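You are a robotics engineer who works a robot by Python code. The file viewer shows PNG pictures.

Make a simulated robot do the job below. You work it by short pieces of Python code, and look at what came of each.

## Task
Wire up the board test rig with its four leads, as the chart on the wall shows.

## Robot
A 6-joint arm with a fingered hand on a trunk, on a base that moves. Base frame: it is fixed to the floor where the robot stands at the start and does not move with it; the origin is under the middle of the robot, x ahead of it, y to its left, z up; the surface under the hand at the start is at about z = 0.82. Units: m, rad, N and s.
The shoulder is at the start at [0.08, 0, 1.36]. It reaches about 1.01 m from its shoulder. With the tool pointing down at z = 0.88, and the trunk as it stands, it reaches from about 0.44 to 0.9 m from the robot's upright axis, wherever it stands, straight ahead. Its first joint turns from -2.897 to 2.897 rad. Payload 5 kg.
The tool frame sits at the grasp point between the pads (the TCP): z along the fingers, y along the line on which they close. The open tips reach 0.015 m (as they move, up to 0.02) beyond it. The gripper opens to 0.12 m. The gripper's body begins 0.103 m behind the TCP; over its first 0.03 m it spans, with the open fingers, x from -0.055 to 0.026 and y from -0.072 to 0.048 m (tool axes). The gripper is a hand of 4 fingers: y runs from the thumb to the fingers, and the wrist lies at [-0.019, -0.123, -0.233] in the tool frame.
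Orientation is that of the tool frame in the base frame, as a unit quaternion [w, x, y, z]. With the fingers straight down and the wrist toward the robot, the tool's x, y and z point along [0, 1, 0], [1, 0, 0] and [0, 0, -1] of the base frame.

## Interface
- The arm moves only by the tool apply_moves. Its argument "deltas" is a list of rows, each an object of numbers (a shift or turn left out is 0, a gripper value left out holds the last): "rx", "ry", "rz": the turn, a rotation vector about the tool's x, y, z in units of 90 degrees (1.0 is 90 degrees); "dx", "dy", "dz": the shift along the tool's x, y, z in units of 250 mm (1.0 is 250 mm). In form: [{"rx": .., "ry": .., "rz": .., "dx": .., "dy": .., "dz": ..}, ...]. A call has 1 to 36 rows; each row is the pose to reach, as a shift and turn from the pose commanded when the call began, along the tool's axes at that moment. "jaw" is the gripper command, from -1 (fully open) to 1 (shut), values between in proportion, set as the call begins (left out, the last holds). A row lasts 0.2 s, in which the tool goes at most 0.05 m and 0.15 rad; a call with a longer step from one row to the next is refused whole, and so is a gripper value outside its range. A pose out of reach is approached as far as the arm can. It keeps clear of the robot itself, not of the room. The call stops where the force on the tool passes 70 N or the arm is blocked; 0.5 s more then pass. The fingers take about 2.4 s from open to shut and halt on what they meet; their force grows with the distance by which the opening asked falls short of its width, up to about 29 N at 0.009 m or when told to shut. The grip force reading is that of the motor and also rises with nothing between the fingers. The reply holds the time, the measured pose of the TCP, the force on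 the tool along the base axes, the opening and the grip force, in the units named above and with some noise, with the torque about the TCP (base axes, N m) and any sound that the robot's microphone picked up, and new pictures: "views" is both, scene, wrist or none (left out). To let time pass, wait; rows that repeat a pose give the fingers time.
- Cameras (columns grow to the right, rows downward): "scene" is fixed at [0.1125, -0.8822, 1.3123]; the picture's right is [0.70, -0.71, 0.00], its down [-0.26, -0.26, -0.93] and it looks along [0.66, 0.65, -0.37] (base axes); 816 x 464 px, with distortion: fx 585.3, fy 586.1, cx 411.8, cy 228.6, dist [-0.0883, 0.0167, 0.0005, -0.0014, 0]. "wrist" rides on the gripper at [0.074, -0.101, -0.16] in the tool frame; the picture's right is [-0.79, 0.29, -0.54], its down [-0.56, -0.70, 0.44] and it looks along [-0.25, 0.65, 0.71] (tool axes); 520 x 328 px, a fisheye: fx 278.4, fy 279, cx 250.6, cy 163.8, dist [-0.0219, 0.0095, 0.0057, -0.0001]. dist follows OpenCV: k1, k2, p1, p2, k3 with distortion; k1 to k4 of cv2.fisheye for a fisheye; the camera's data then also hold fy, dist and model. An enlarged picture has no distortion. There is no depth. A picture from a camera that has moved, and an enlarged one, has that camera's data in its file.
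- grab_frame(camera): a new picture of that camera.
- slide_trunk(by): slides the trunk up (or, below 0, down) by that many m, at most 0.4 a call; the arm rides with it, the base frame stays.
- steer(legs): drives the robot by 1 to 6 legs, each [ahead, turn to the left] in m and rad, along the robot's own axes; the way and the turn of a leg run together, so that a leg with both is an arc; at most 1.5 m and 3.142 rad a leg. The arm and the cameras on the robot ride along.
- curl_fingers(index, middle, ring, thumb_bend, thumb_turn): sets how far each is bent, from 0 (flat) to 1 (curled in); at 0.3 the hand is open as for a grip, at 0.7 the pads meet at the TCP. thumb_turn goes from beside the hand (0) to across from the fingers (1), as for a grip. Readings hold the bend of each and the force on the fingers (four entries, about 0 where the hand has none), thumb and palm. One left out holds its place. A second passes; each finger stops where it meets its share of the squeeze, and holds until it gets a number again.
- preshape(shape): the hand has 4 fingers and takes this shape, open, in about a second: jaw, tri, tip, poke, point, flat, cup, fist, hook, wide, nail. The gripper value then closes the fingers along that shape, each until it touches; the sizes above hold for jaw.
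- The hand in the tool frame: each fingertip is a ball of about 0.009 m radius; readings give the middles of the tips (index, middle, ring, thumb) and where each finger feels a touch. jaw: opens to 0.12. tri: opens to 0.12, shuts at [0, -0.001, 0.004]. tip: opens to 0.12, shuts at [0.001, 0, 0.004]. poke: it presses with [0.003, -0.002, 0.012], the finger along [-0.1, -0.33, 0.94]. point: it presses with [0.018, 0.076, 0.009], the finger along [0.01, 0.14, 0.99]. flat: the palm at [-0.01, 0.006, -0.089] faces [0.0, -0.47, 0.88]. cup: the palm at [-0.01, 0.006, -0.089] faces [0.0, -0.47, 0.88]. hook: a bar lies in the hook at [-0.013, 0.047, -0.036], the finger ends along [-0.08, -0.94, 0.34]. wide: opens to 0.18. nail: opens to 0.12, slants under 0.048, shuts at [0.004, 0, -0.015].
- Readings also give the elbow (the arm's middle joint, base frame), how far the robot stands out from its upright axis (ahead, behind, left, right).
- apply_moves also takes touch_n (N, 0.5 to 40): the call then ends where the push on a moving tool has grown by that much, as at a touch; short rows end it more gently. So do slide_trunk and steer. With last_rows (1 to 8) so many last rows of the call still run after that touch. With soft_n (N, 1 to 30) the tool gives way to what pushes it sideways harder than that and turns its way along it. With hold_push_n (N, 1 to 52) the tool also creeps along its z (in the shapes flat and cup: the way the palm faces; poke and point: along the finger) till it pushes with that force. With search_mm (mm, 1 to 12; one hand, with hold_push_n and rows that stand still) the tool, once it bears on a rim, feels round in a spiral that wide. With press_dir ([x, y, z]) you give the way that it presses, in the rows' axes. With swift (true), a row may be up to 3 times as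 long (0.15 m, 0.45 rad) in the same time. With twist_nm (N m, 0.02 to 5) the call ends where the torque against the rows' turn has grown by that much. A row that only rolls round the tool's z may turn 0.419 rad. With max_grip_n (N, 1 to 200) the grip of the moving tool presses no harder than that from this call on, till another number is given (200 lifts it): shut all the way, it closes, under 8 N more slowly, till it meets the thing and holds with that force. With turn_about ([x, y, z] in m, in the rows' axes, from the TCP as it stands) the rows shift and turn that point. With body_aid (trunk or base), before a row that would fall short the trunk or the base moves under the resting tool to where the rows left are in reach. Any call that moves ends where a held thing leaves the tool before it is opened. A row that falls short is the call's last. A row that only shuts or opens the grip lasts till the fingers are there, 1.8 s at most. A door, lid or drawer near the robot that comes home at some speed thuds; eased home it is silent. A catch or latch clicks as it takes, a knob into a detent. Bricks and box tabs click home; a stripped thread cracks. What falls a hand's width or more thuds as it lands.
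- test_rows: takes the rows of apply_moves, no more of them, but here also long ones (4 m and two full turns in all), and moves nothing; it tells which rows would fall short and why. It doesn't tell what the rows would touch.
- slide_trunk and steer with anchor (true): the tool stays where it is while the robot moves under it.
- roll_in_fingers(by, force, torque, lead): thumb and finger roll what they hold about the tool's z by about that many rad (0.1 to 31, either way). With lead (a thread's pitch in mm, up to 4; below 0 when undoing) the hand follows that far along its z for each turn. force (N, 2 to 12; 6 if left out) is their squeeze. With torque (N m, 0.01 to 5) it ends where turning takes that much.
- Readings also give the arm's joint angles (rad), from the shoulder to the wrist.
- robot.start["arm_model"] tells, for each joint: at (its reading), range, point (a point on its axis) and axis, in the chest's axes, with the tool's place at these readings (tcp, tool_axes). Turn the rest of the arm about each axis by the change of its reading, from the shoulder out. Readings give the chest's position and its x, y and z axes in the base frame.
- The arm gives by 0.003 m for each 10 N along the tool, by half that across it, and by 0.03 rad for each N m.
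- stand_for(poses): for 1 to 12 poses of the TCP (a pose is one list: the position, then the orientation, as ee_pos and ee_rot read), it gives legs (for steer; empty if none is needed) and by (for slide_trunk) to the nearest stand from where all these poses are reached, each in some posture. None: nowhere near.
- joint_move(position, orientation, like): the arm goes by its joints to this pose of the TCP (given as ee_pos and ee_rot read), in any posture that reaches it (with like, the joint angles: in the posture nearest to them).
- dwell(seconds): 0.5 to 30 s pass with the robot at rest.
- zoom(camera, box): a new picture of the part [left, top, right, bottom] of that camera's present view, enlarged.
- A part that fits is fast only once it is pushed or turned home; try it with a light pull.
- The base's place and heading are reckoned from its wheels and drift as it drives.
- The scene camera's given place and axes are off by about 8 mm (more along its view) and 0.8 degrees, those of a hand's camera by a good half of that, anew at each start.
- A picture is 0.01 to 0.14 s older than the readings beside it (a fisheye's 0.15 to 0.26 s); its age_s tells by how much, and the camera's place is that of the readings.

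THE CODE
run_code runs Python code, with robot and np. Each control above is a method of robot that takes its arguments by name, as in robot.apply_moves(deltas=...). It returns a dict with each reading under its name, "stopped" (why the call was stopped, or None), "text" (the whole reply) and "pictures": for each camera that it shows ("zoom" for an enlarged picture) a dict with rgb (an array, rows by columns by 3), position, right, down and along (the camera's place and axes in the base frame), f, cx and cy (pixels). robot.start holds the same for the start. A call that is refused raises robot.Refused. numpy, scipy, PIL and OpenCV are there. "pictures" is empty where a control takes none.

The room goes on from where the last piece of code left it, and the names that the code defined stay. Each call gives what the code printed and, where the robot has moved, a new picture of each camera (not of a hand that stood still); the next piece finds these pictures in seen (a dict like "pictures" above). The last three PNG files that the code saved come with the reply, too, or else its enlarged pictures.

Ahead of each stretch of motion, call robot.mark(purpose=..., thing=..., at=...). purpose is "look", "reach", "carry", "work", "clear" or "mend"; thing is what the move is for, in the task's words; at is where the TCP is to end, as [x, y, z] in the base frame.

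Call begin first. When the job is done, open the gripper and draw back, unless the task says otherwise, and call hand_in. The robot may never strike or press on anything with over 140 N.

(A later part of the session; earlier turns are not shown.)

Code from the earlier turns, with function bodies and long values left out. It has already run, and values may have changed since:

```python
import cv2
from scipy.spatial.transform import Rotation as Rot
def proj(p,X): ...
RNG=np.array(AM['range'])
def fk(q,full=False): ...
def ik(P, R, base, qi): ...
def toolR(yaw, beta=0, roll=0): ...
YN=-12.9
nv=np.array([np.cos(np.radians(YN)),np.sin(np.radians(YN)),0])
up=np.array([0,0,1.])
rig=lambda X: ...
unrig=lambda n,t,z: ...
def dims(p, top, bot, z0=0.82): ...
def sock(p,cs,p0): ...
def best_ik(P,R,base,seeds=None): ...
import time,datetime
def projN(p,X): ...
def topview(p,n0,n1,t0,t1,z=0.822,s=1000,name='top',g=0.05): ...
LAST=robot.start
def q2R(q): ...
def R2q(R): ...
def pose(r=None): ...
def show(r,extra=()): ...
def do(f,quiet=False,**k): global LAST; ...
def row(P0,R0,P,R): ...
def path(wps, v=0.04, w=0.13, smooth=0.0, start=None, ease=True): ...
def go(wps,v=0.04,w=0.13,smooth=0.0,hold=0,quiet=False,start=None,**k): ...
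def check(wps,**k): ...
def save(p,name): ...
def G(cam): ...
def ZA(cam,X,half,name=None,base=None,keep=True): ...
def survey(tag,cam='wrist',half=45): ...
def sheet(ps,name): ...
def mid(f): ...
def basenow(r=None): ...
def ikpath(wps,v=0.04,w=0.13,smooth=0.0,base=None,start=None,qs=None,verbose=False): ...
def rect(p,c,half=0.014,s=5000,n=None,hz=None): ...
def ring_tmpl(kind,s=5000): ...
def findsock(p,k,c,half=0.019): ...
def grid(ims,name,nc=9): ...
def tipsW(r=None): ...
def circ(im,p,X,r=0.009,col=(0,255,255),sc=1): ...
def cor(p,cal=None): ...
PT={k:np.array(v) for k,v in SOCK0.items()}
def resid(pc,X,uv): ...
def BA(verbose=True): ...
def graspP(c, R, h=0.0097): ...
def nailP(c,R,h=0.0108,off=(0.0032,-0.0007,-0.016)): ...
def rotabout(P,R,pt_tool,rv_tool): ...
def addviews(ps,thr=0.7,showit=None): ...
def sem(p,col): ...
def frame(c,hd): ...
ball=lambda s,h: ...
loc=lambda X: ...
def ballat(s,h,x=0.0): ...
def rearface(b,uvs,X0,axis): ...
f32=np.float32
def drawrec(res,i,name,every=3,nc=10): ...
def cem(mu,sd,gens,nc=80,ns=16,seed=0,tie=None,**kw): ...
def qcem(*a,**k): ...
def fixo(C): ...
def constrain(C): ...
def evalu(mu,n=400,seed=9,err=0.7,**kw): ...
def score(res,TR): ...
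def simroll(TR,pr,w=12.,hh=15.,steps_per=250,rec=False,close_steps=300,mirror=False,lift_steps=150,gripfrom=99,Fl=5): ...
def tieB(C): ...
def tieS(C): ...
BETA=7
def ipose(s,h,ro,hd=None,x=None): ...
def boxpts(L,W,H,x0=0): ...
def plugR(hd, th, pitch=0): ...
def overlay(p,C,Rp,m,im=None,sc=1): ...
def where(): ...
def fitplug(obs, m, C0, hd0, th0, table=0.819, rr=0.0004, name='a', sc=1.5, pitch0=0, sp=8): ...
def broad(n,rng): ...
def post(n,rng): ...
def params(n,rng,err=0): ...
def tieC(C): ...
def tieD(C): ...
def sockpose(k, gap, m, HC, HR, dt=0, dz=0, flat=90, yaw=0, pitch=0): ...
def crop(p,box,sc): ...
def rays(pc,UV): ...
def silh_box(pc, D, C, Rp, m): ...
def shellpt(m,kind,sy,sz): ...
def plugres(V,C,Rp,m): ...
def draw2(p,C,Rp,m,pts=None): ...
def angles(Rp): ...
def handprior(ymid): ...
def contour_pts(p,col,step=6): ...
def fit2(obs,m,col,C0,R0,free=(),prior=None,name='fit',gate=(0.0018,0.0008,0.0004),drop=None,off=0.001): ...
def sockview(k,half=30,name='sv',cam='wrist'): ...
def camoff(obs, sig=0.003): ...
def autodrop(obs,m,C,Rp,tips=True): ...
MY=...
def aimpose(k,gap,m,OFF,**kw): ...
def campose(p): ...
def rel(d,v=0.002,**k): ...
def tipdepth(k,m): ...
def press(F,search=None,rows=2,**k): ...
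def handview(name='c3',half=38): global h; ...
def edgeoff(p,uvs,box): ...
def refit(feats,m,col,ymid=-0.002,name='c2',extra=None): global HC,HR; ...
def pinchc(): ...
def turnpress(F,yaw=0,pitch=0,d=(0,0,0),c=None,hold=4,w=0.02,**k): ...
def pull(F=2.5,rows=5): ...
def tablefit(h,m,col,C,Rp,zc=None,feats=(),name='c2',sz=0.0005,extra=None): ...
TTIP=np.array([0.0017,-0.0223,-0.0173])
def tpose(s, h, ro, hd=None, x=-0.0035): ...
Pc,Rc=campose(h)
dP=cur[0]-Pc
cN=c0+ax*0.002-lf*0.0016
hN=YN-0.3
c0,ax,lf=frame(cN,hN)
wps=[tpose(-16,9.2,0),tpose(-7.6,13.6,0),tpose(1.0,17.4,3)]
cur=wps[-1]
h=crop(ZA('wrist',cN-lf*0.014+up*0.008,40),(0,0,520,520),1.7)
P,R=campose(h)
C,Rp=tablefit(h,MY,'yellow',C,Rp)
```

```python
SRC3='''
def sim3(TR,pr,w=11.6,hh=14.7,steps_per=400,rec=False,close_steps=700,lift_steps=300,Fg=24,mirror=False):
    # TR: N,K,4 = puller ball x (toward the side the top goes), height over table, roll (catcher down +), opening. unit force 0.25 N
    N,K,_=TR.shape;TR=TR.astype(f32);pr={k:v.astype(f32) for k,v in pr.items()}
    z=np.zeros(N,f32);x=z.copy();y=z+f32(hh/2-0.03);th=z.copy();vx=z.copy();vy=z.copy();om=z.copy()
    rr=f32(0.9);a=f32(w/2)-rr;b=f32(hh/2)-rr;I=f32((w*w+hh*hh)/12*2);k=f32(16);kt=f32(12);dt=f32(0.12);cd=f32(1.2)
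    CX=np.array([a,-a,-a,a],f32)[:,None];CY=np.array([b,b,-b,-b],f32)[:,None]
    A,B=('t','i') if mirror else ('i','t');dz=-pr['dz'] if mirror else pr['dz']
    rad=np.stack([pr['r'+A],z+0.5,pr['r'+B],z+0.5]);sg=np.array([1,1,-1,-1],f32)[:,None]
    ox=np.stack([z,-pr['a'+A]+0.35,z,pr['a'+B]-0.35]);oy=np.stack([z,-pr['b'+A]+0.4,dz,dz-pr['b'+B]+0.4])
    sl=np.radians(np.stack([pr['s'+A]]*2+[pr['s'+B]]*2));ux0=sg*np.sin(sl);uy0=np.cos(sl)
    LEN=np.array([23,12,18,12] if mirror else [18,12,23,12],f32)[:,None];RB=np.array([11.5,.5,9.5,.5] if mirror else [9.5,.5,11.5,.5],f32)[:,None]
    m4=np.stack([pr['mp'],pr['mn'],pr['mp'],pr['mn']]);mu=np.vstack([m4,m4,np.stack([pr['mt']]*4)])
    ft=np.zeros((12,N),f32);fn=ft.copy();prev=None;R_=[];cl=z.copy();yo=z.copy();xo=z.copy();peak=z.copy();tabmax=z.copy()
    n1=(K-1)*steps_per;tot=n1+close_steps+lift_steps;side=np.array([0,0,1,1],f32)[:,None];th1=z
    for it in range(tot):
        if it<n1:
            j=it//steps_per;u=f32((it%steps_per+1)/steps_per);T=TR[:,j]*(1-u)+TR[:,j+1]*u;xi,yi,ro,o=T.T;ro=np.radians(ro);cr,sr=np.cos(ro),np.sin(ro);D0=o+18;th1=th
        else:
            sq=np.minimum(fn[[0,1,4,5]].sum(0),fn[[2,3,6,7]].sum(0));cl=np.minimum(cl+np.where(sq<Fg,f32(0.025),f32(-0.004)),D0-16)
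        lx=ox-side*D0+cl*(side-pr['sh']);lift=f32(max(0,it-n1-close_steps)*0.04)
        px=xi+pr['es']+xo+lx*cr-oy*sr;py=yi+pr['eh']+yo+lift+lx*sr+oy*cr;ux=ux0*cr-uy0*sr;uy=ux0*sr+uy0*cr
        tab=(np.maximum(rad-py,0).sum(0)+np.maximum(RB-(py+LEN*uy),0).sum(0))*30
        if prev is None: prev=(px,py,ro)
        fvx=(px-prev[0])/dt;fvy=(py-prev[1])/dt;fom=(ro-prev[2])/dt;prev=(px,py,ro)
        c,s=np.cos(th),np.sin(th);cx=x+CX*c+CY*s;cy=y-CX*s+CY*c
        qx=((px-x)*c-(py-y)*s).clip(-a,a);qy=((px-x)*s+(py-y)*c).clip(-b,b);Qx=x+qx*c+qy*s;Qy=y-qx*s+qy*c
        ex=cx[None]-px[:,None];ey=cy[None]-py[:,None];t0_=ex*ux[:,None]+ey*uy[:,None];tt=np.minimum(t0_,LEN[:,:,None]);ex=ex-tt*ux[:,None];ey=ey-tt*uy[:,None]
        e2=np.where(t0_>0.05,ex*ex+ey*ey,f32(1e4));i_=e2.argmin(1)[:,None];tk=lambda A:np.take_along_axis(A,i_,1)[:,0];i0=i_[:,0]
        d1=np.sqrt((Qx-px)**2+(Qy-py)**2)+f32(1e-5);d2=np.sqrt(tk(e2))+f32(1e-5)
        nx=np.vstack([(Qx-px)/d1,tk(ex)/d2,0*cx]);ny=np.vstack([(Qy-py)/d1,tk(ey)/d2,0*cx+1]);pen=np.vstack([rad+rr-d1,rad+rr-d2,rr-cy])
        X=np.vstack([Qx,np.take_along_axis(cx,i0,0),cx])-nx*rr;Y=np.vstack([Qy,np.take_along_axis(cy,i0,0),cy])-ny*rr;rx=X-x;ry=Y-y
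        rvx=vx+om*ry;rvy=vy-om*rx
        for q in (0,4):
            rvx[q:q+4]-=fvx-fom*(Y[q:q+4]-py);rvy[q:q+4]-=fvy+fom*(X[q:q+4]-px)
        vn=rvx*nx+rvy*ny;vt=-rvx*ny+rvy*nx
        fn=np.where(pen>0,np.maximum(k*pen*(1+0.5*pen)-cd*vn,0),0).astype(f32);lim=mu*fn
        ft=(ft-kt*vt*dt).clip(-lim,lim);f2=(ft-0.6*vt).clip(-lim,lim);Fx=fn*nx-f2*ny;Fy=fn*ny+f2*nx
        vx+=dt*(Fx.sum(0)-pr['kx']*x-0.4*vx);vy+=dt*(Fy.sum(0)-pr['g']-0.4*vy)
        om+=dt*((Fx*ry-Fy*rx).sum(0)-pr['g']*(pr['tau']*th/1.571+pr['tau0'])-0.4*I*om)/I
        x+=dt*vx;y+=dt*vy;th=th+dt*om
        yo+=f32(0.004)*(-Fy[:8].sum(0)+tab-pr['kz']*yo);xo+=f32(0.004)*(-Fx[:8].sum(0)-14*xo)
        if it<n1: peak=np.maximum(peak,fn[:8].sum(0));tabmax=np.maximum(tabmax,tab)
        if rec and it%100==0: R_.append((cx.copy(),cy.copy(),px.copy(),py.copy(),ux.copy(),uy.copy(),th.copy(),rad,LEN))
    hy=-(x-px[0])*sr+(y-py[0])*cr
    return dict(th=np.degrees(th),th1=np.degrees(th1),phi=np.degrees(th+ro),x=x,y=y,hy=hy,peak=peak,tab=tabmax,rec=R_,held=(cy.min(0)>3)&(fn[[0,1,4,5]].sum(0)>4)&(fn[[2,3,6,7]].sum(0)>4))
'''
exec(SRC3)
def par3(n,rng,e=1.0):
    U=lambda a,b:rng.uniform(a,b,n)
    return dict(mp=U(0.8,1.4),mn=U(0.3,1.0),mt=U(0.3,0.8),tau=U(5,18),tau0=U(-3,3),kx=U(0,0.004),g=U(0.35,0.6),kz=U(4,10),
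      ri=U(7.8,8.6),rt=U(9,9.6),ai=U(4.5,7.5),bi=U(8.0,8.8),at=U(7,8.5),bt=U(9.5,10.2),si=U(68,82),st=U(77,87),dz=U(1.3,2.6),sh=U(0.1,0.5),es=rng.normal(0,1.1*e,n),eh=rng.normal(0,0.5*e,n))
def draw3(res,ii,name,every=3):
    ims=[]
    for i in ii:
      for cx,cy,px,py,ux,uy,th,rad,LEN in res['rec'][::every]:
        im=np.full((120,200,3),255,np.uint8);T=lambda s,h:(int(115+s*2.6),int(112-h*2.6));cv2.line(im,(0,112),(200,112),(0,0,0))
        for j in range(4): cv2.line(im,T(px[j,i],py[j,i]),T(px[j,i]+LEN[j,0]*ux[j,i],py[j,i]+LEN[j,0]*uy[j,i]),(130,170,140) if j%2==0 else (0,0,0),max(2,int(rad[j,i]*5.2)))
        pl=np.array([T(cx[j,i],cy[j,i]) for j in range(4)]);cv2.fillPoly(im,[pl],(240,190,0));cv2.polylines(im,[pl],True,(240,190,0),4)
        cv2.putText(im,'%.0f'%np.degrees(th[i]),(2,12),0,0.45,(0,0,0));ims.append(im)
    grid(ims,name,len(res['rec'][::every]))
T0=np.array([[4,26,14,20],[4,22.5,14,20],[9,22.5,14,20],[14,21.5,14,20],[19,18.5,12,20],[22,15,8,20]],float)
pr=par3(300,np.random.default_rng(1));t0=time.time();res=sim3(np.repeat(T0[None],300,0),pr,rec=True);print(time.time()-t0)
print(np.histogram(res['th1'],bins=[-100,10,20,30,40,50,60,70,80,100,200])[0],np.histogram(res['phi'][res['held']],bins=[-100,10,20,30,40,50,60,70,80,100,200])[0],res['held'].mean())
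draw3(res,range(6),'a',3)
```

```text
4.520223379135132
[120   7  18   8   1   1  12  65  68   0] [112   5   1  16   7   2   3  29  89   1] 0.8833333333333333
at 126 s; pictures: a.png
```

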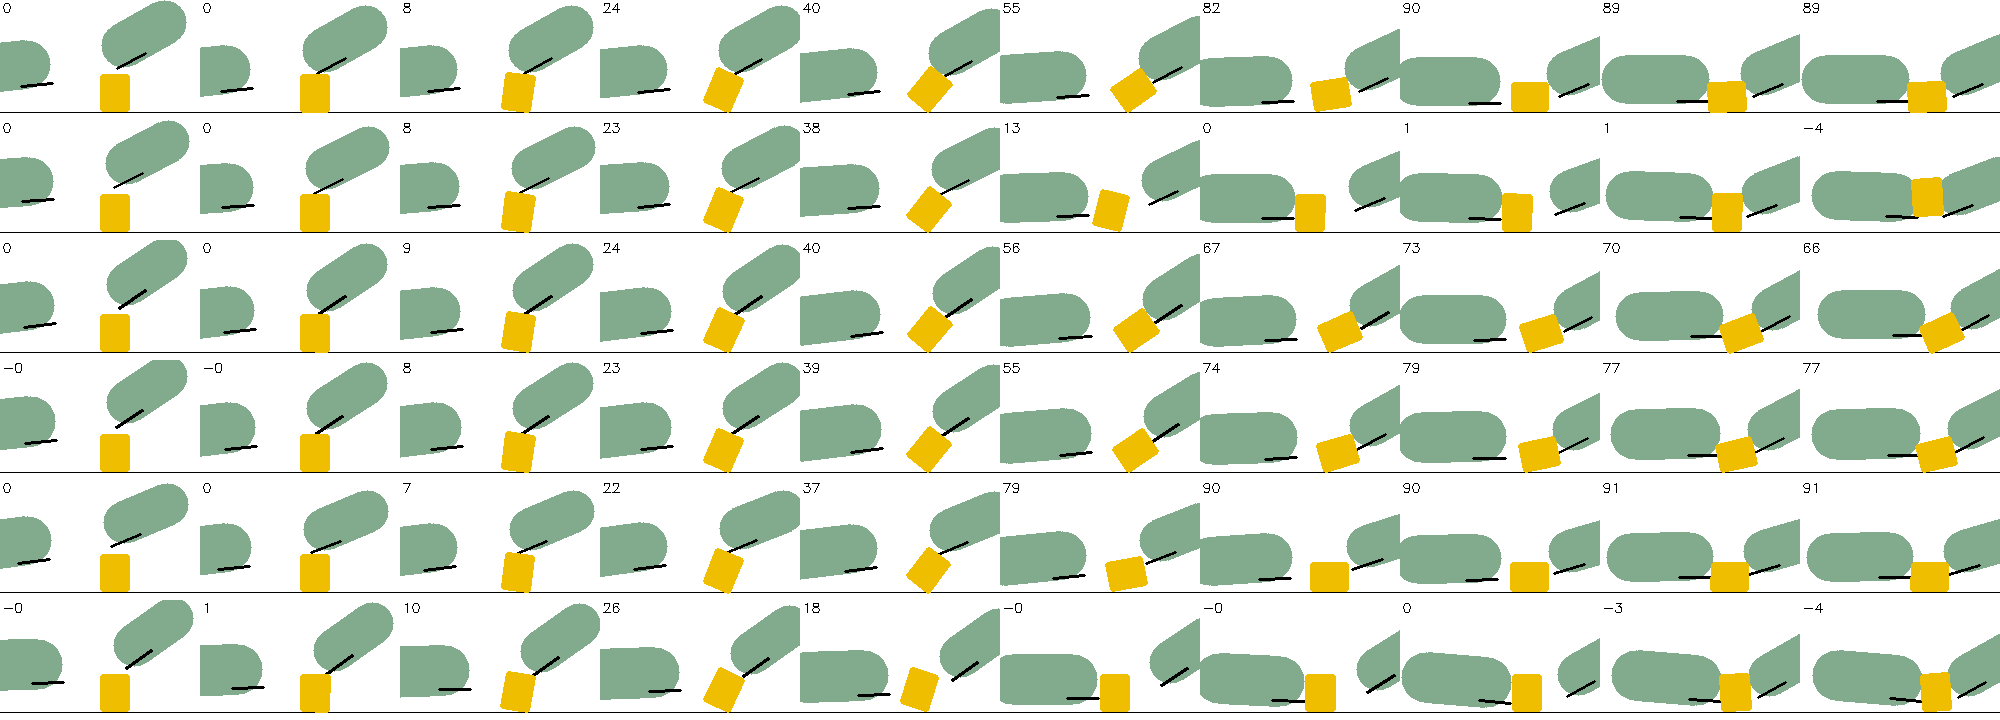

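```python
def score3(res):
    ph=res['phi'];ok=(ph>76)&(ph<104)&res['held']
    return ok*1.0+0.5*np.exp(-((ph-90)/25)**2)*res['held']-0.01*np.maximum(res['peak']-30,0).clip(max=40)-0.005*np.maximum(res['tab']-20,0).clip(max=40),ok
def tie3(C,hh=14.7):
    C[:,:,3]=C[:,:1,3].clip(8,27);C[:,0,0]=C[:,1,0];C[:,0,2]=C[:,1,2];C[:,0,1]=hh+11.5;C[:,:,2]=C[:,:,2].clip(-10,25);return C
def cem3(mu,sd,gens,nc=60,ns=16,seed=0,tie=tie3,par=None,**kw):
    rng=np.random.default_rng(seed)
    for g in range(gens):
        C=mu+sd*rng.normal(size=(nc,)+mu.shape);C[0]=mu;C=tie(C,kw.get('hh',14.7))
        p=(par or par3)(ns,rng);pr={k:np.tile(v,nc) for k,v in p.items()};res=sim3(np.repeat(C,ns,0),pr,**kw);sc,ok=score3(res)
        S_=sc.reshape(nc,ns).mean(1)-0.001*np.abs(np.diff(C,axis=1)).sum((1,2));O=ok.reshape(nc,ns).mean(1)
        el=np.argsort(-S_)[:nc//6];mu=0.25*mu+0.75*C[el].mean(0);sd=0.55*sd+0.45*C[el].std(0)+0.02
        print(g,'mean %.2f elite %.2f ok(elite) %.2f ok(mu) %.2f'%(S_.mean(),S_[el].mean(),O[el].mean(),O[0]))
    return mu,sd
T0=np.array([[2,26,12,18],[2,22.5,12,18],[8,22.5,12,18],[13,21.5,12,18],[17,18,10,18],[18,14,6,18]],float)
sd0=np.tile([2,1.2,4,4.],(6,1));sd0[4:]=[3,2.5,5,4]
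t0=time.time();mu3,sd3=cem3(T0,sd0,9,steps_per=330,close_steps=600,lift_steps=220);print(time.time()-t0);print(mu3.round(1),sd3.round(1))
```

```text
0 mean 0.12 elite 0.61 ok(elite) 0.49 ok(mu) 0.25
1 mean 0.26 elite 0.82 ok(elite) 0.61 ok(mu) 0.38
2 mean 0.62 elite 1.08 ok(elite) 0.78 ok(mu) 0.81
3 mean 0.30 elite 0.73 ok(elite) 0.54 ok(mu) 0.50
4 mean 0.41 elite 0.96 ok(elite) 0.70 ok(mu) 0.81
5 mean 0.88 elite 1.16 ok(elite) 0.82 ok(mu) 0.81
6 mean 1.09 elite 1.33 ok(elite) 0.94 ok(mu) 0.94
7 mean 0.81 elite 1.13 ok(elite) 0.82 ok(mu) 0.75
8 mean 1.12 elite 1.33 ok(elite) 0.93 ok(mu) 0.81
38.213953495025635
[[ 2.2 26.2 12.2 12. ]
 [ 2.2 21.7 12.2 12. ]
 [ 6.1 21.9  8.6 12. ]
 [12.2 21.  10.5 12. ]
 [14.8 18.2 11.7 12. ]
 [24.  12.7  2.8 12. ]] [[0.8 0.  1.5 0.5]
 [0.8 0.8 1.5 0.5]
 [0.7 0.8 3.  0.5]
 [1.  0.8 2.3 0.5]
 [1.6 0.8 1.8 0.5]
 [1.5 0.8 1.6 0.5]]
at 126 s; pictures: none, as the robot has not moved
```

```python
KW=dict(steps_per=330,close_steps=500,lift_steps=220)
sd=sd3*1.3;sd[:,3]=2
mu3,sd3=cem3(mu3,sd,12,nc=54,ns=32,seed=3,**KW);print(mu3.round(1),sd3.round(1))
def ev3(mu,n=500,seed=7,par=None,show=5,**kw):
    pr=(par or par3)(n,np.random.default_rng(seed));res=sim3(np.repeat(mu[None],n,0),pr,rec=True,**kw);sc,ok=score3(res)
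    print('ok',ok.mean(),'held',res['held'].mean(),np.histogram(res['phi'][res['held']],bins=[-100,10,20,30,40,50,60,70,80,100,200])[0],'peak',np.percentile(res['peak'],[50,90]),'tab',np.percentile(res['tab'],[50,90]))
    print({k:round(float(np.corrcoef(v,ok)[0,1]),2) for k,v in pr.items()})
    if show: draw3(res,list(np.where(ok)[0][:3])+list(np.where(~ok)[0][:show-1]),'a',3)
    return res,ok,pr
res,ok,pr=ev3(mu3,**KW)
```

```text
0 mean 0.59 elite 1.08 ok(elite) 0.76 ok(mu) 0.81
1 mean 0.81 elite 1.10 ok(elite) 0.79 ok(mu) 0.81
2 mean 0.91 elite 1.18 ok(elite) 0.86 ok(mu) 0.75
3 mean 1.01 elite 1.30 ok(elite) 0.94 ok(mu) 0.94
4 mean 1.08 elite 1.27 ok(elite) 0.91 ok(mu) 0.78
5 mean 1.00 elite 1.29 ok(elite) 0.95 ok(mu) 0.94
6 mean 1.23 elite 1.36 ok(elite) 0.97 ok(mu) 0.94
7 mean 1.14 elite 1.27 ok(elite) 0.91 ok(mu) 0.78
8 mean 1.24 elite 1.32 ok(elite) 0.95 ok(mu) 0.94
9 mean 1.20 elite 1.29 ok(elite) 0.94 ok(mu) 0.91
10 mean 1.28 elite 1.34 ok(elite) 0.97 ok(mu) 0.94
11 mean 1.31 elite 1.36 ok(elite) 0.96 ok(mu) 0.91
[[ 2.3 26.2 12.8 12. ]
 [ 2.3 21.6 12.8 12. ]
 [ 8.2 21.7 12.  12. ]
 [10.  20.7  9.3 12. ]
 [13.8 18.1 11.7 12. ]
 [25.7 12.9  3.5 12. ]] [[0.4 0.  0.7 0.2]
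 [0.4 0.7 0.7 0.2]
 [1.7 0.7 2.2 0.2]
 [1.1 0.4 2.  0.2]
 [1.1 0.6 1.1 0.2]
 [0.8 0.4 0.7 0.2]]
ok 0.888 held 0.984 [  1   0   0   0   1   9  16  34 421  10] peak [24.7615 34.7453] tab [0. 0.]
{'mp': -0.02, 'mn': 0.04, 'mt': 0.29, 'tau': -0.14, 'tau0': -0.1, 'kx': 0.02, 'g': -0.07, 'kz': 0.17, 'ri': 0.1, 'rt': 0.04, 'ai': 0.08, 'bi': 0.01, 'at': 0.08, 'bt': -0.02, 'si': 0.06, 'st': 0.01, 'dz': -0.02, 'sh': 0.0, 'es': -0.12, 'eh': -0.05}
at 126 s; pictures: a.png
```

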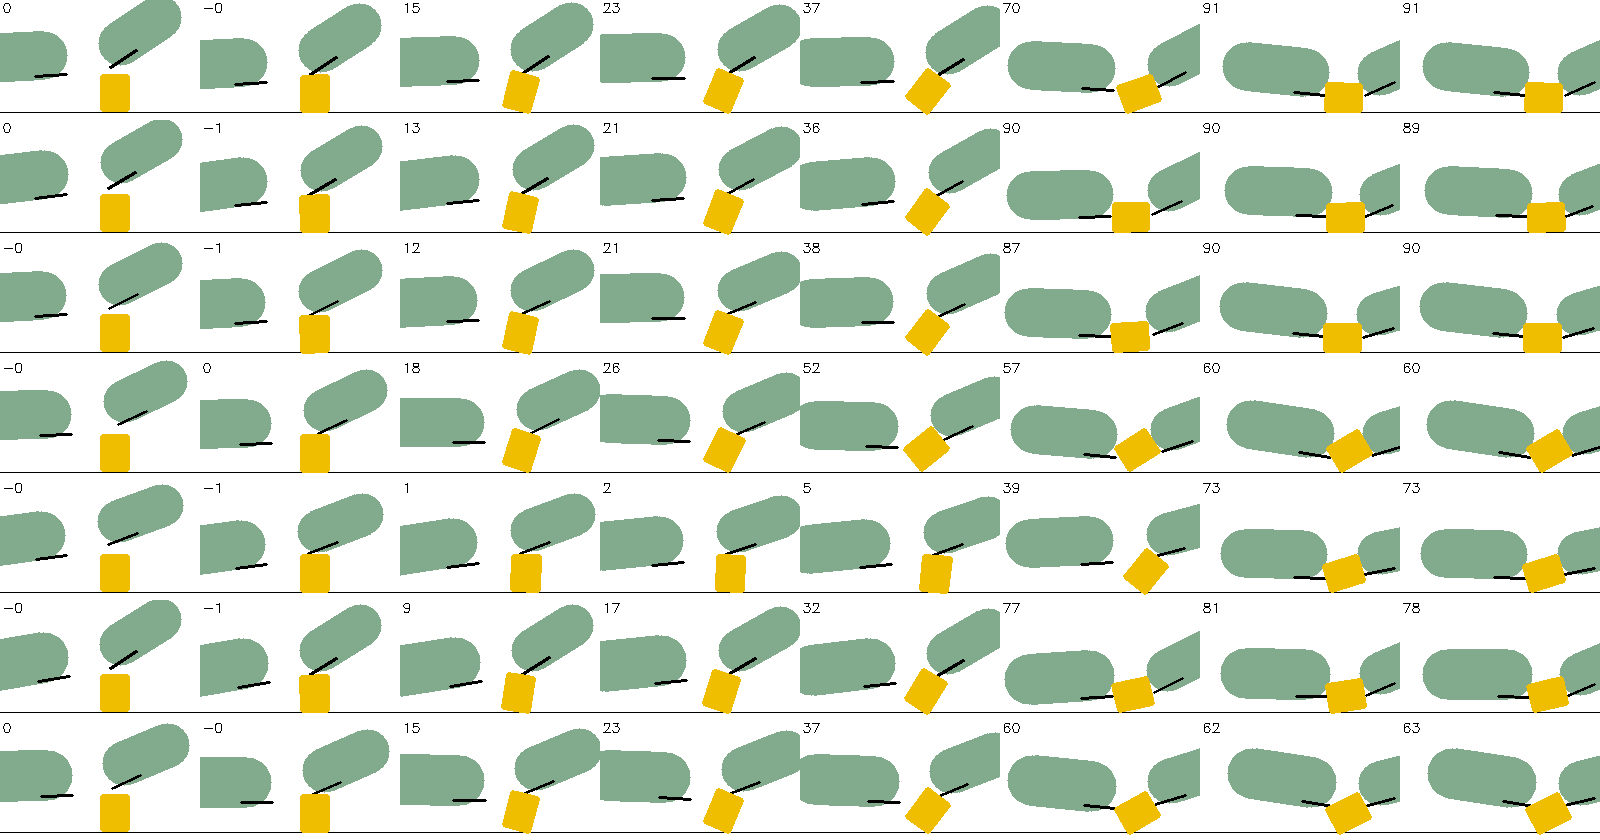

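```python
Pc,Rc=campose(h);dP=cur[0]-Pc;cur=(cur[0]-dP*[1,1,0],cur[1])
cN=C.copy();hN=YN-14
c0,ax,lf=frame(cN,hN)
IT2=np.array([0.0041,0.0155,-0.0148])
def ppose(s,h,ro,x=-0.001,hd=None,tip=None):
    # index ball s mm right of the plug axis, h mm over the bench (reading), thumb down by ro
    hd=np.degrees(np.arctan2(ax[1],ax[0])) if hd is None else hd
    R=toolR(hd,BETA,-ro);return (c0+ax*x-lf*s/1000+up*h/1000-R@(IT2 if tip is None else tip),R)
robot.mark(purpose='mend',thing='other plug of the yellow lead (turn it flat)',at=[float(x) for x in ppose(1.3,24,12.8)[0]])
w1=ppose(9,28,7,hd=hN+6);w2=ppose(1.3,27,12.8)
go([w1],v=0.005,w=0.06,start=cur,quiet=True)
go([w2],v=0.003,w=0.05,start=w1,jaw=0.81,hold=1);cur=w2;print(LAST['fingertips'])
h=crop(ZA('wrist',cN+up*0.006,40),(0,0,520,520),1.7)
def showtips(h,name='c3'):
    im=h['rgb'].copy();pc=cor(h);P,R=campose(h)
    for f_,r_ in zip(np.array(LAST['fingertips'])[[0,3]],(0.0082,0.0095)):
        X=P+R@f_;u,v=proj(pc,X);cv2.circle(im,(int(u),int(v)),int(r_*pc['f']/np.linalg.norm(X-pc['position'])),(255,0,0),1);print('tip x,s,h',(loc(X)*1000).round(1))
    save(dict(rgb=im),name)
showtips(h)
```

```text
t 128.8 stop None rig [ 0.7904 -0.3164  0.8313] F(rig) [-0.2 -0.  -0.1] M [0.03, -0.01, 0.02] open 0.0127 grip 0.0 q [0.457, 1.19, 0.0, 0.183, -0.864, -1.323, 1.78]
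   > out of reach, approached as far as the arm can: row 5 (row 5: the arm is stretched; short by 0.003 m and 0.052 rad)
   > joints allow a turn about the tool's z of: [0.0, 0.0]
[[0.0046, 0.0144, -0.0143], [-0.0105, -0.0041, -0.056], [-0.0333, -0.0081, -0.0652], [0.0036, -0.0166, -0.0155]]
tip x,s,h [-4.5 -3.8 27. ]
tip x,s,h [-6.8 26.8 22.2]
at 129 s; pictures: scene, wrist, c3.png
```

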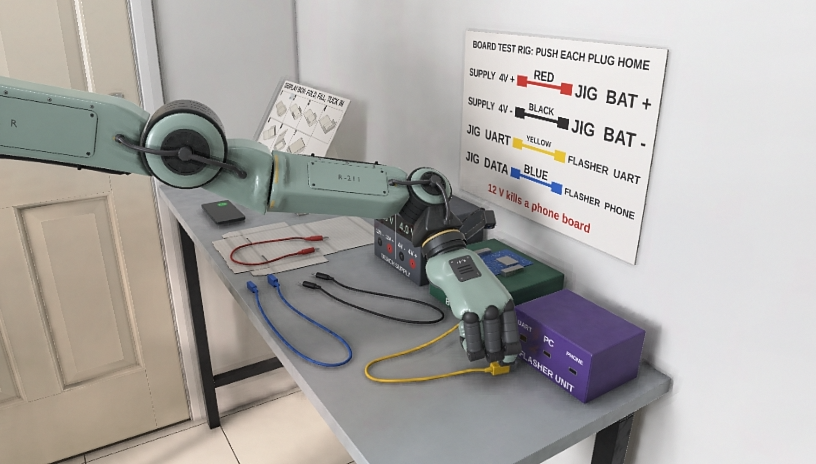

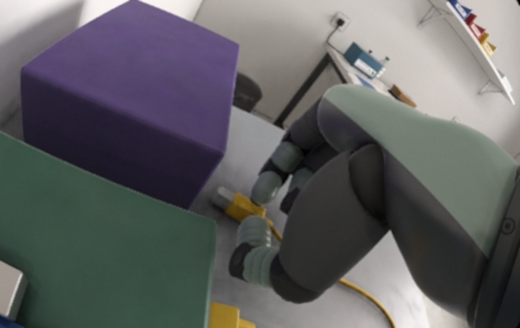

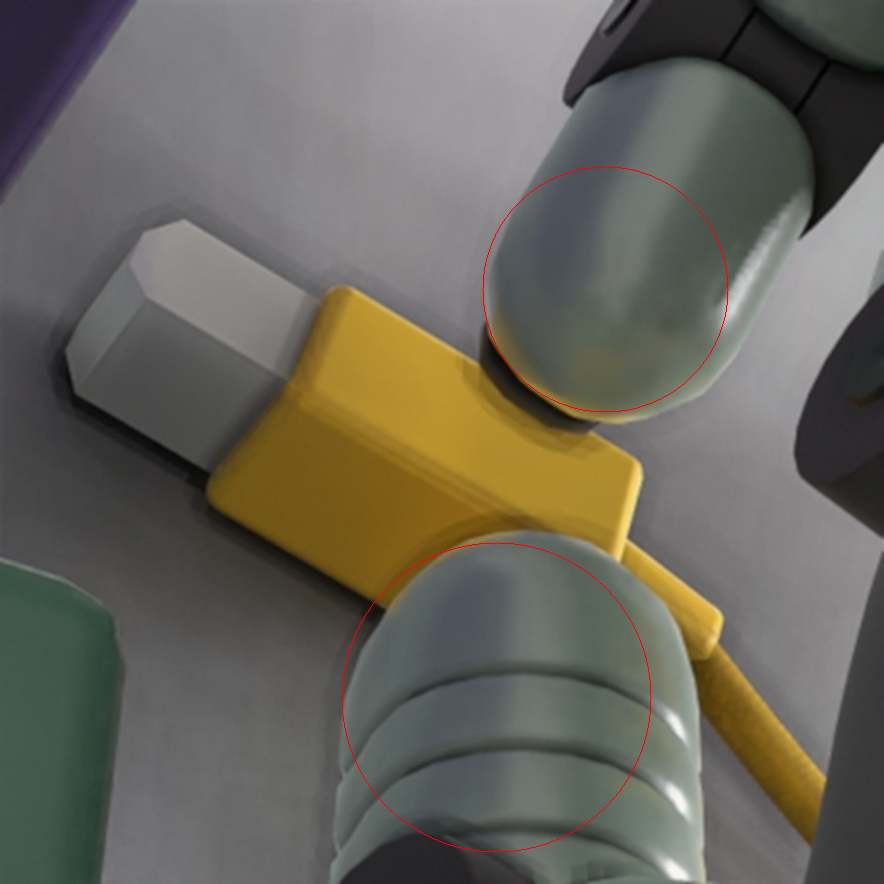

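```python
def pinpose(X,hd,be,ro):
    R=toolR(hd,be,ro);return X-R@np.array([0.004,0,-0.015]),R
PS={'pull':ppose(1.3,27,12.8),'pull-20':ppose(12,20,12,hd=hN-5),'fuart':pinpose(PT['fuart']-nv*0.014,YN-12,8,-4),'phone':pinpose(PT['phone']-nv*0.014,YN-10,10,0),'phone0':pinpose(PT['phone']-nv*0.014,YN,10,0),
'data':pinpose(PT['data']-nv*0.014,YN-10,8,-8),'batp':pinpose(PT['batp']-nv*0.014,YN-10,8,-8),'s4m':pinpose(PT['s4m']-nv*0.014,YN-10,14,-8),
'C':pinpose(unrig(0.575,0.11,0.83),81,7,0),'A':pinpose(unrig(0.615,0.105,0.84),81,7,-13),'k1':pinpose(unrig(0.668,0.052,0.83),108,7,0),'r1':pinpose(unrig(0.728,0.194,0.832),YN,7,0),'r2':pinpose(unrig(0.77,0.255,0.832),YN-35,7,0)}
for bx,cz in [(0,1.25),(0,1.18),(0,1.12),(0,1.06),(0.05,1.25),(0.08,1.25),(0.05,1.18)]:
    out=[]
    for k,(P_,R_) in PS.items():
        q,e=best_ik(P_,R_,(bx,0,0,cz));out.append('%s %s e%.2f w%.2f'%(k,'OK' if e<1e-3 else 'NO%.0f'%(e*1000),q[3],q[5]))
    print(bx,cz,' | '.join(out))
print(RNG)
```

```text
0 1.25 pull NO9 e0.21 w-1.36 | pull-20 NO21 e0.21 w-1.38 | fuart NO17 e0.21 w-1.28 | phone NO34 e0.21 w-1.12 | phone0 NO21 e0.21 w-1.03 | data OK e0.32 w-1.47 | batp OK e0.36 w-1.57 | s4m OK e0.45 w-1.64 | C OK e2.14 w-1.63 | A OK e2.11 w-1.33 | k1 OK e1.69 w-1.64 | r1 OK e0.94 w-1.93 | r2 NO63 e0.21 w-1.82
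0 1.18 pull OK e0.47 w-1.52 | pull-20 NO8 e0.21 w-1.47 | fuart NO6 e0.21 w-1.38 | phone NO23 e0.21 w-1.22 | phone0 NO10 e0.21 w-1.13 | data OK e0.63 w-1.65 | batp OK e0.64 w-1.74 | s4m OK e0.69 w-1.79 | C OK e2.23 w-1.84 | A OK e2.22 w-1.55 | k1 OK e1.78 w-1.80 | r1 NO14 e1.00 w-2.01 | r2 NO52 e0.21 w-1.92
0 1.12 pull OK e0.63 w-1.63 | pull-20 OK e0.28 w-1.56 | fuart OK e0.21 w-1.45 | phone NO17 e0.21 w-1.29 | phone0 NO4 e0.21 w-1.21 | data OK e0.73 w-1.74 | batp OK e0.74 w-1.83 | s4m OK e0.78 w-1.88 | C NO2 e2.28 w-2.01 | A OK e2.28 w-1.73 | k1 OK e1.82 w-1.92 | r1 NO40 e0.91 w-2.01 | r2 NO47 e0.21 w-2.00
0 1.06 pull OK e0.69 w-1.71 | pull-20 OK e0.46 w-1.68 | fuart OK e0.34 w-1.57 | phone NO16 e0.21 w-1.36 | phone0 NO3 e0.21 w-1.28 | data OK e0.76 w-1.81 | batp OK e0.77 w-1.90 | s4m OK e0.82 w-1.94 | C NO38 e2.31 w-2.01 | A OK e2.31 w-1.91 | k1 NO6 e1.84 w-2.01 | r1 NO58 e0.46 w-2.01 | r2 NO46 e0.09 w-2.01
0.05 1.25 pull OK e0.79 w-1.54 | pull-20 OK e0.61 w-1.54 | fuart OK e0.68 w-1.48 | phone NO2 e0.21 w-1.16 | phone0 OK e0.58 w-1.22 | data OK e0.92 w-1.67 | batp OK e0.94 w-1.77 | s4m OK e0.97 w-1.82 | C OK e2.27 w-1.66 | A OK e2.25 w-1.36 | k1 OK e1.86 w-1.71 | r1 NO12 e1.21 w-2.01 | r2 NO28 e0.21 w-1.89
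0.08 1.25 pull OK e0.99 w-1.59 | pull-20 OK e0.87 w-1.60 | fuart OK e0.91 w-1.56 | phone OK e0.67 w-1.35 | phone0 OK e0.82 w-1.31 | data OK e1.11 w-1.72 | batp OK e1.13 w-1.82 | s4m OK e1.16 w-1.88 | C OK e2.35 w-1.67 | A OK e2.32 w-1.36 | k1 OK e1.95 w-1.75 | r1 NO29 e1.35 w-2.01 | r2 NO7 e0.21 w-1.93
0.05 1.18 pull OK e0.95 w-1.66 | pull-20 OK e0.81 w-1.67 | fuart OK e0.83 w-1.62 | phone OK e0.55 w-1.39 | phone0 OK e0.74 w-1.38 | data OK e1.04 w-1.78 | batp OK e1.06 w-1.88 | s4m OK e1.09 w-1.93 | C OK e2.37 w-1.89 | A OK e2.36 w-1.59 | k1 OK e1.94 w-1.87 | r1 NO49 e1.27 w-2.01 | r2 NO16 e0.21 w-1.99
[[-2.8623  2.8623]
 [-1.1519  2.1642]
 [ 0.      0.    ]
 [ 0.0349  2.5656]
 [-2.8623  2.8623]
 [-2.0071  2.0071]
 [-3.002   3.002 ]]
at 129 s; pictures: none, as the robot has not moved
```

```python
PS['r2b']=pinpose(unrig(0.77,0.255,0.832),YN-25,7,0);PS['phone']=pinpose(PT['phone']-nv*0.014,YN-12,6,-5)
for bx,cz in [(0.10,1.25),(0.10,1.30),(0.12,1.30),(0.12,1.34),(0.14,1.33),(0.14,1.37)]:
    out=[]
    for k,(P_,R_) in PS.items():
        q,e=best_ik(P_,R_,(bx,0,0,cz));out.append('%s %s e%.2f w%.2f'%(k,'OK' if e<1e-3 else 'NO%.0f'%(e*1000),q[3],q[5]))
    print(bx,cz,' | '.join(out))
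topview(cor(G('scene')),0.5,0.95,-0.5,0.45,s=1100,name='top')
```

```text
0.1 1.25 pull OK e1.10 w-1.62 | pull-20 OK e0.99 w-1.63 | fuart OK e1.03 w-1.60 | phone OK e0.67 w-1.40 | phone0 OK e0.94 w-1.36 | data OK e1.21 w-1.75 | batp OK e1.24 w-1.85 | s4m OK e1.26 w-1.91 | C OK e2.40 w-1.67 | A OK e2.37 w-1.36 | k1 OK e2.00 w-1.78 | r1 NO39 e1.44 w-2.01 | r2 NO6 e0.32 w-2.01 | r2b NO17 e0.44 w-2.01
0.1 1.3 pull OK e0.98 w-1.53 | pull-20 OK e0.85 w-1.54 | fuart OK e0.92 w-1.50 | phone OK e0.44 w-1.26 | phone0 OK e0.82 w-1.24 | data OK e1.12 w-1.66 | batp OK e1.14 w-1.77 | s4m OK e1.16 w-1.83 | C OK e2.30 w-1.50 | A OK e2.26 w-1.20 | k1 OK e1.92 w-1.65 | r1 NO11 e1.36 w-2.01 | r2 NO4 e0.21 w-1.87 | r2b OK e0.56 w-1.98
0.12 1.3 pull OK e1.09 w-1.55 | pull-20 OK e0.97 w-1.57 | fuart OK e1.03 w-1.53 | phone OK e0.67 w-1.33 | phone0 OK e0.93 w-1.28 | data OK e1.22 w-1.69 | batp OK e1.24 w-1.80 | s4m OK e1.27 w-1.86 | C OK e2.35 w-1.49 | A OK e2.30 w-1.19 | k1 OK e1.97 w-1.67 | r1 NO20 e1.45 w-2.01 | r2 NO5 e0.46 w-2.01 | r2b NO12 e0.60 w-2.01
0.12 1.34 pull OK e0.97 w-1.47 | pull-20 OK e0.84 w-1.48 | fuart OK e0.92 w-1.44 | phone OK e0.45 w-1.21 | phone0 OK e0.81 w-1.18 | data OK e1.12 w-1.61 | batp OK e1.15 w-1.72 | s4m OK e1.17 w-1.79 | C OK e2.25 w-1.36 | A OK e2.21 w-1.06 | k1 OK e1.89 w-1.57 | r1 OK e1.37 w-2.00 | r2 NO2 e0.21 w-1.82 | r2b OK e0.60 w-1.95
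0.14 1.33 pull OK e1.10 w-1.51 | pull-20 OK e0.99 w-1.53 | fuart OK e1.06 w-1.49 | phone OK e0.71 w-1.31 | phone0 OK e0.95 w-1.24 | data OK e1.24 w-1.65 | batp OK e1.27 w-1.77 | s4m OK e1.30 w-1.83 | C OK e2.32 w-1.38 | A OK e2.27 w-1.08 | k1 OK e1.96 w-1.62 | r1 NO11 e1.47 w-2.01 | r2 NO7 e0.53 w-2.01 | r2b NO12 e0.69 w-2.01
0.14 1.37 pull OK e0.98 w-1.43 | pull-20 OK e0.85 w-1.44 | fuart OK e0.94 w-1.40 | phone OK e0.49 w-1.18 | phone0 OK e0.82 w-1.13 | data OK e1.14 w-1.57 | batp OK e1.17 w-1.69 | s4m OK e1.19 w-1.76 | C OK e2.22 w-1.25 | A OK e2.17 w-0.96 | k1 OK e1.88 w-1.51 | r1 OK e1.38 w-1.96 | r2 OK e0.37 w-1.87 | r2b OK e0.66 w-1.94
at 129 s; pictures: top.png
```

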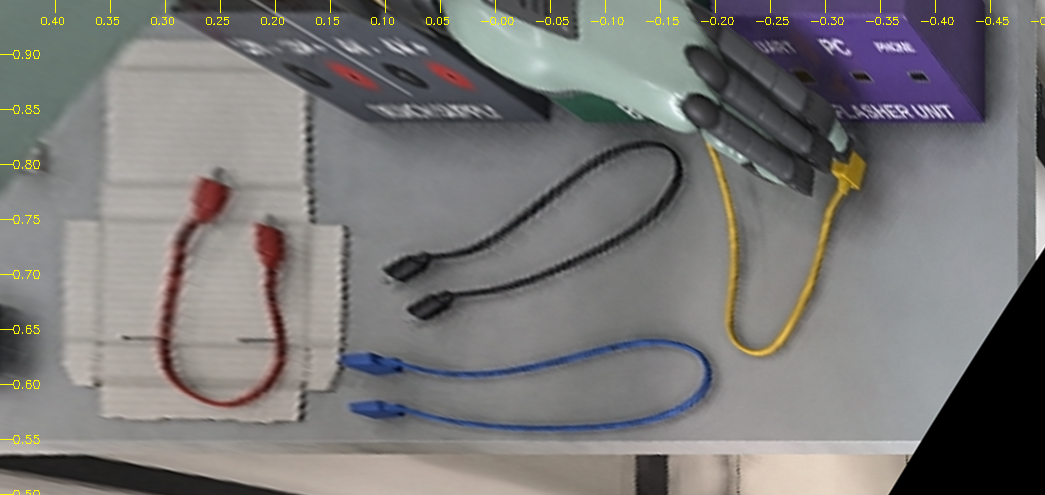

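```python
robot.mark(purpose='reach',thing='other plug of the yellow lead',at=[float(x) for x in pose()[0]])
r=do(robot.steer,legs=[[0.10,0]],anchor=True);print(r['text'])
h=crop(ZA('wrist',cN+up*0.006,40),(0,0,520,520),1.7)
C,Rp=tablefit(h,MY,'yellow',c0+up*0.0066,plugR(hN,0));showtips(h)
```

```text
t 129.9 stop None rig [ 0.7903 -0.317   0.8312] F(rig) [-0.3 -0.2  0.2] M [0.01, -0.01, 0.01] open 0.0112 grip 0.1 q [0.461, 1.264, 0.0, 0.019, -0.885, -1.26, 1.852]
   > cut short: leg 1
clock: 129.9
ee_pos: [0.6996, -0.4854, 0.8312]
ee_rot: [0.105, 0.972, -0.207, 0.041]
contact_force: [-0.3, -0.1, 0.2]
moment: [0.01, -0.01, 0.01]
opening: 0.0112
grip_force: 0.1
shape: nail
bend: [0.73, 0.93, 0.95, 0.48, 1.0]
finger forces: [0.1, 0.0, 0.0, 0.0, 0.1, 0.1]
fingertips: [[0.0046, 0.0149, -0.0141], [-0.0105, -0.0041, -0.056], [-0.0333, -0.0081, -0.0652], [0.0036, -0.0166, -0.0155]]
joint angles: [0.461, 1.264, 0.0, 0.019, -0.885, -1.26, 1.852]
elbow: [0.4409, -0.1767, 1.1647]
trunk travel left (down, up): [-0.532, 0.308]
robot x, y, heading: [0.0009, 0.001, 0.002]
stands out: [0.824, 0.296, 0.338, 0.544]
chest position: [0.0043, -0.0, 1.2539]
chest axes: [[1.0, 0.0, 0.0002], [0.0, 1.0, 0.0001], [-0.0002, -0.0001, 1.0]]
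cut short: leg 1
rms 0.48 sd mm [0.3 0.3 0.4] deg [2.8 1.8 1.7] {} off []
rig [ 0.7923 -0.3268  0.8272] loc [-2.3 -0.9  7.2] yaw(rig) -16.3 pitch -1.9 left side up 84.1 th -5.6
tip x,s,h [-2.7 -4.6 28.2]
tip x,s,h [-5.  26.5 23.6]
at 130 s; pictures: scene, wrist, c2.png, c3.png
```

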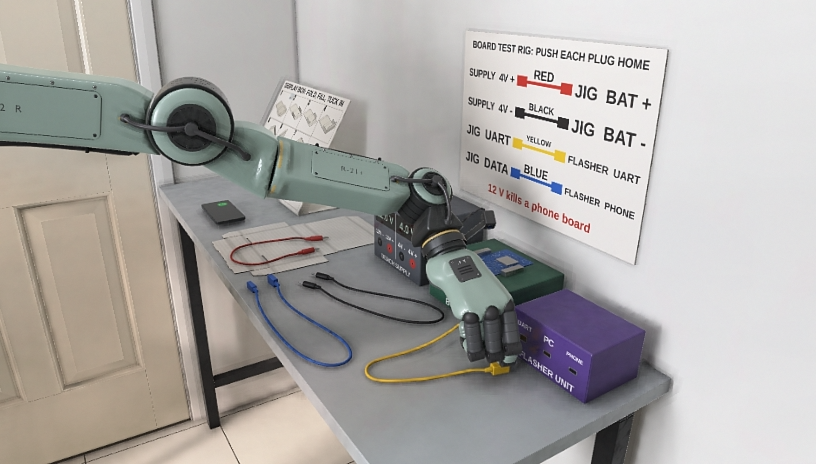

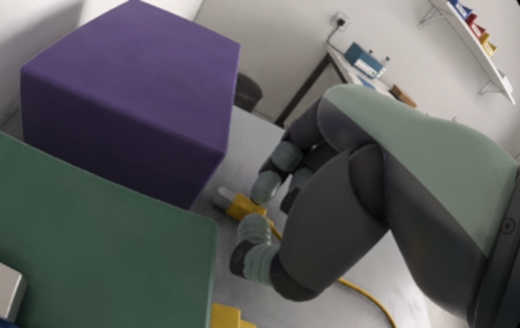

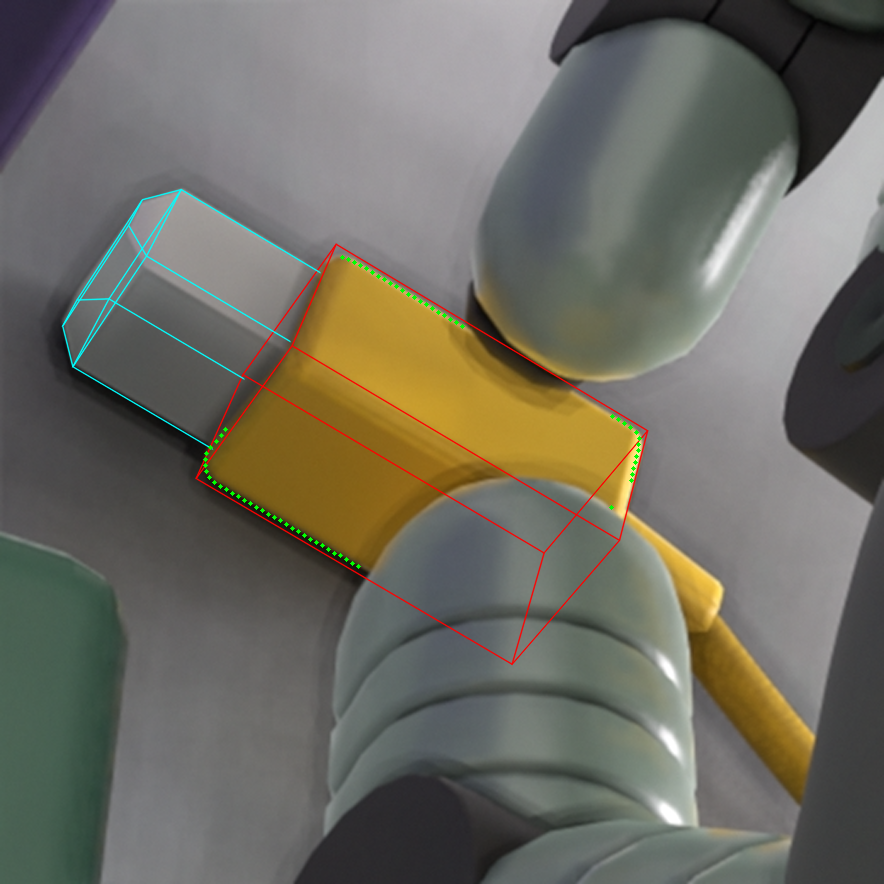

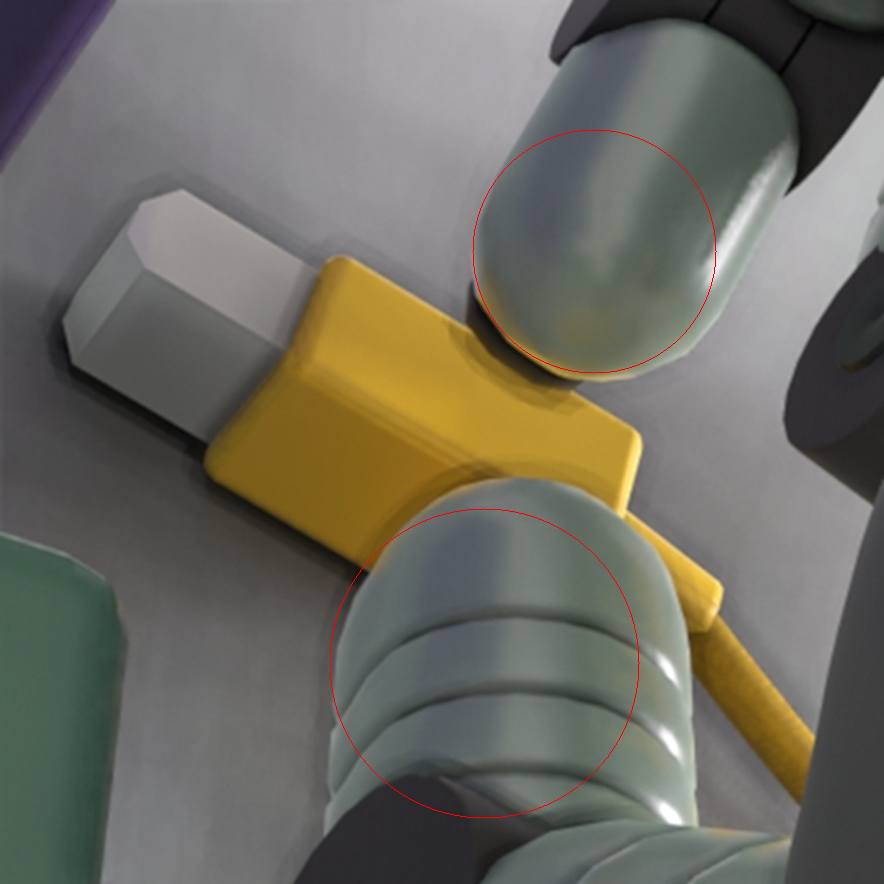

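```python
P,R=pose();tg=ppose(1.3,36,5,x=-0.012,hd=hN+4)
pl=path([tg],0.01,0.06);rows=[row(P,R,p_,R_) for p_,R_ in pl]
print(robot.test_rows(deltas=rows)['text']);print(best_ik(*tg,basenow()))
```

```text
would fall short: row 1, 2 (row 1: joint 3 at its end (1 is at the shoulder); short by 0.007 m and 0.052 rad; another posture of the arm reaches the last pose; with body_aid the robot looks for a place from which the rows are in reach)
fingertips at the last pose, as now bent (base frame): [[0.692, -0.492, 0.855], [0.681, -0.463, 0.893], [0.662, -0.45, 0.899], [0.702, -0.463, 0.854]]
(array([ 0.4858,  0.9836,  0.    ,  0.6889, -0.7204, -1.4922,  1.512 ]), np.float64(1.5902932395920952e-10))
at 130 s; pictures: scene, wrist
```

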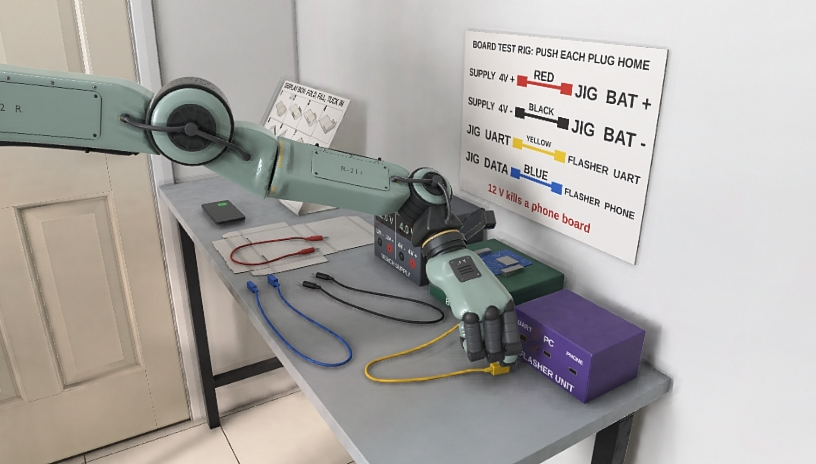

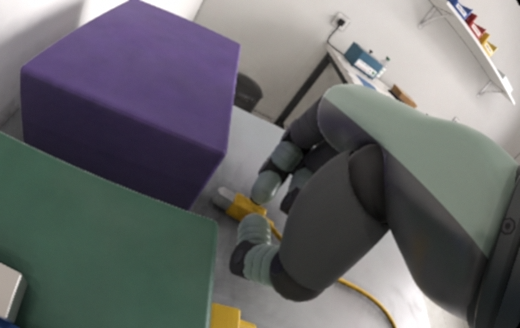

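```python
b=basenow();qa=np.array(LAST['joint angles'])
tg=ppose(1.3,42,8,x=-0.008,hd=hN+2);qb,e=best_ik(*tg,b);print(qb.round(3),e)
for u in np.linspace(0,1,8):
    p_,R_=fk(qa*(1-u)+qb*u);Rb=Rot.from_euler('z',b[2]).as_matrix();p_=Rb@p_+[b[0],b[1],b[3]];R_=Rb@R_
    print((loc(p_+R_@IT2)*1000).round(1),(loc(p_+R_@np.array([0.0036,-0.0166,-0.0155]))*1000).round(1))
```

```text
[ 0.468  1.037  0.     0.57  -0.783 -1.476  1.594] 1.627824112937647e-13
[-2.8 -5.3 31. ] [-4.6 26.3 25.5]
[-0.6 -5.5 32.2] [-2.3 26.1 26.9]
[ 0.6 -5.5 33.6] [-1.  26.1 28.4]
[ 0.8 -5.3 35. ] [-0.7 26.4 30.1]
[ 0.  -4.7 36.6] [-1.5 27.  31.9]
[-1.7 -3.8 38.3] [-3.2 27.9 33.8]
[-4.4 -2.7 40.1] [-6.  29.1 35.9]
[-8.  -1.3 42. ] [-9.7 30.5 38.2]
at 130 s; pictures: none, as the robot has not moved
```

```python
robot.mark(purpose='mend',thing='other plug of the yellow lead',at=[float(x) for x in tg[0]])
try:
    r=do(robot.joint_move,position=[float(x) for x in tg[0]],orientation=[float(x) for x in R2q(tg[1])],like=[float(x) for x in qb])
    if r['joint angles'][3]>0.4:
        r=do(robot.steer,legs=[[0.10,0]],anchor=True);print(r['robot x, y, heading'] if 'robot x, y, heading' in r else r['text'],basenow())
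except robot.Refused as e: print('refused',e)
```

```text
t 132.0 stop None rig [ 0.787  -0.3127  0.8438] F(rig) [ 0.1 -0.5 -0.1] M [0.01, 0.01, -0.02] open 0.0112 grip 0.1 q [0.468, 1.042, 0.0, 0.564, -0.785, -1.477, 1.602]
t 134.8 stop None rig [ 0.7905 -0.3106  0.8459] F(rig) [-0.5  0.2  0.6] M [0.02, 0.01, 0.03] open 0.0112 grip 0.1 q [0.539, 0.705, 0.0, 1.237, -0.771, -1.667, 1.316]
[0.1077, -0.0011, 0.002] (0.1061, 0.0006, np.float64(0.0019999973333397333), 1.2521)
at 135 s; pictures: scene, wrist
```

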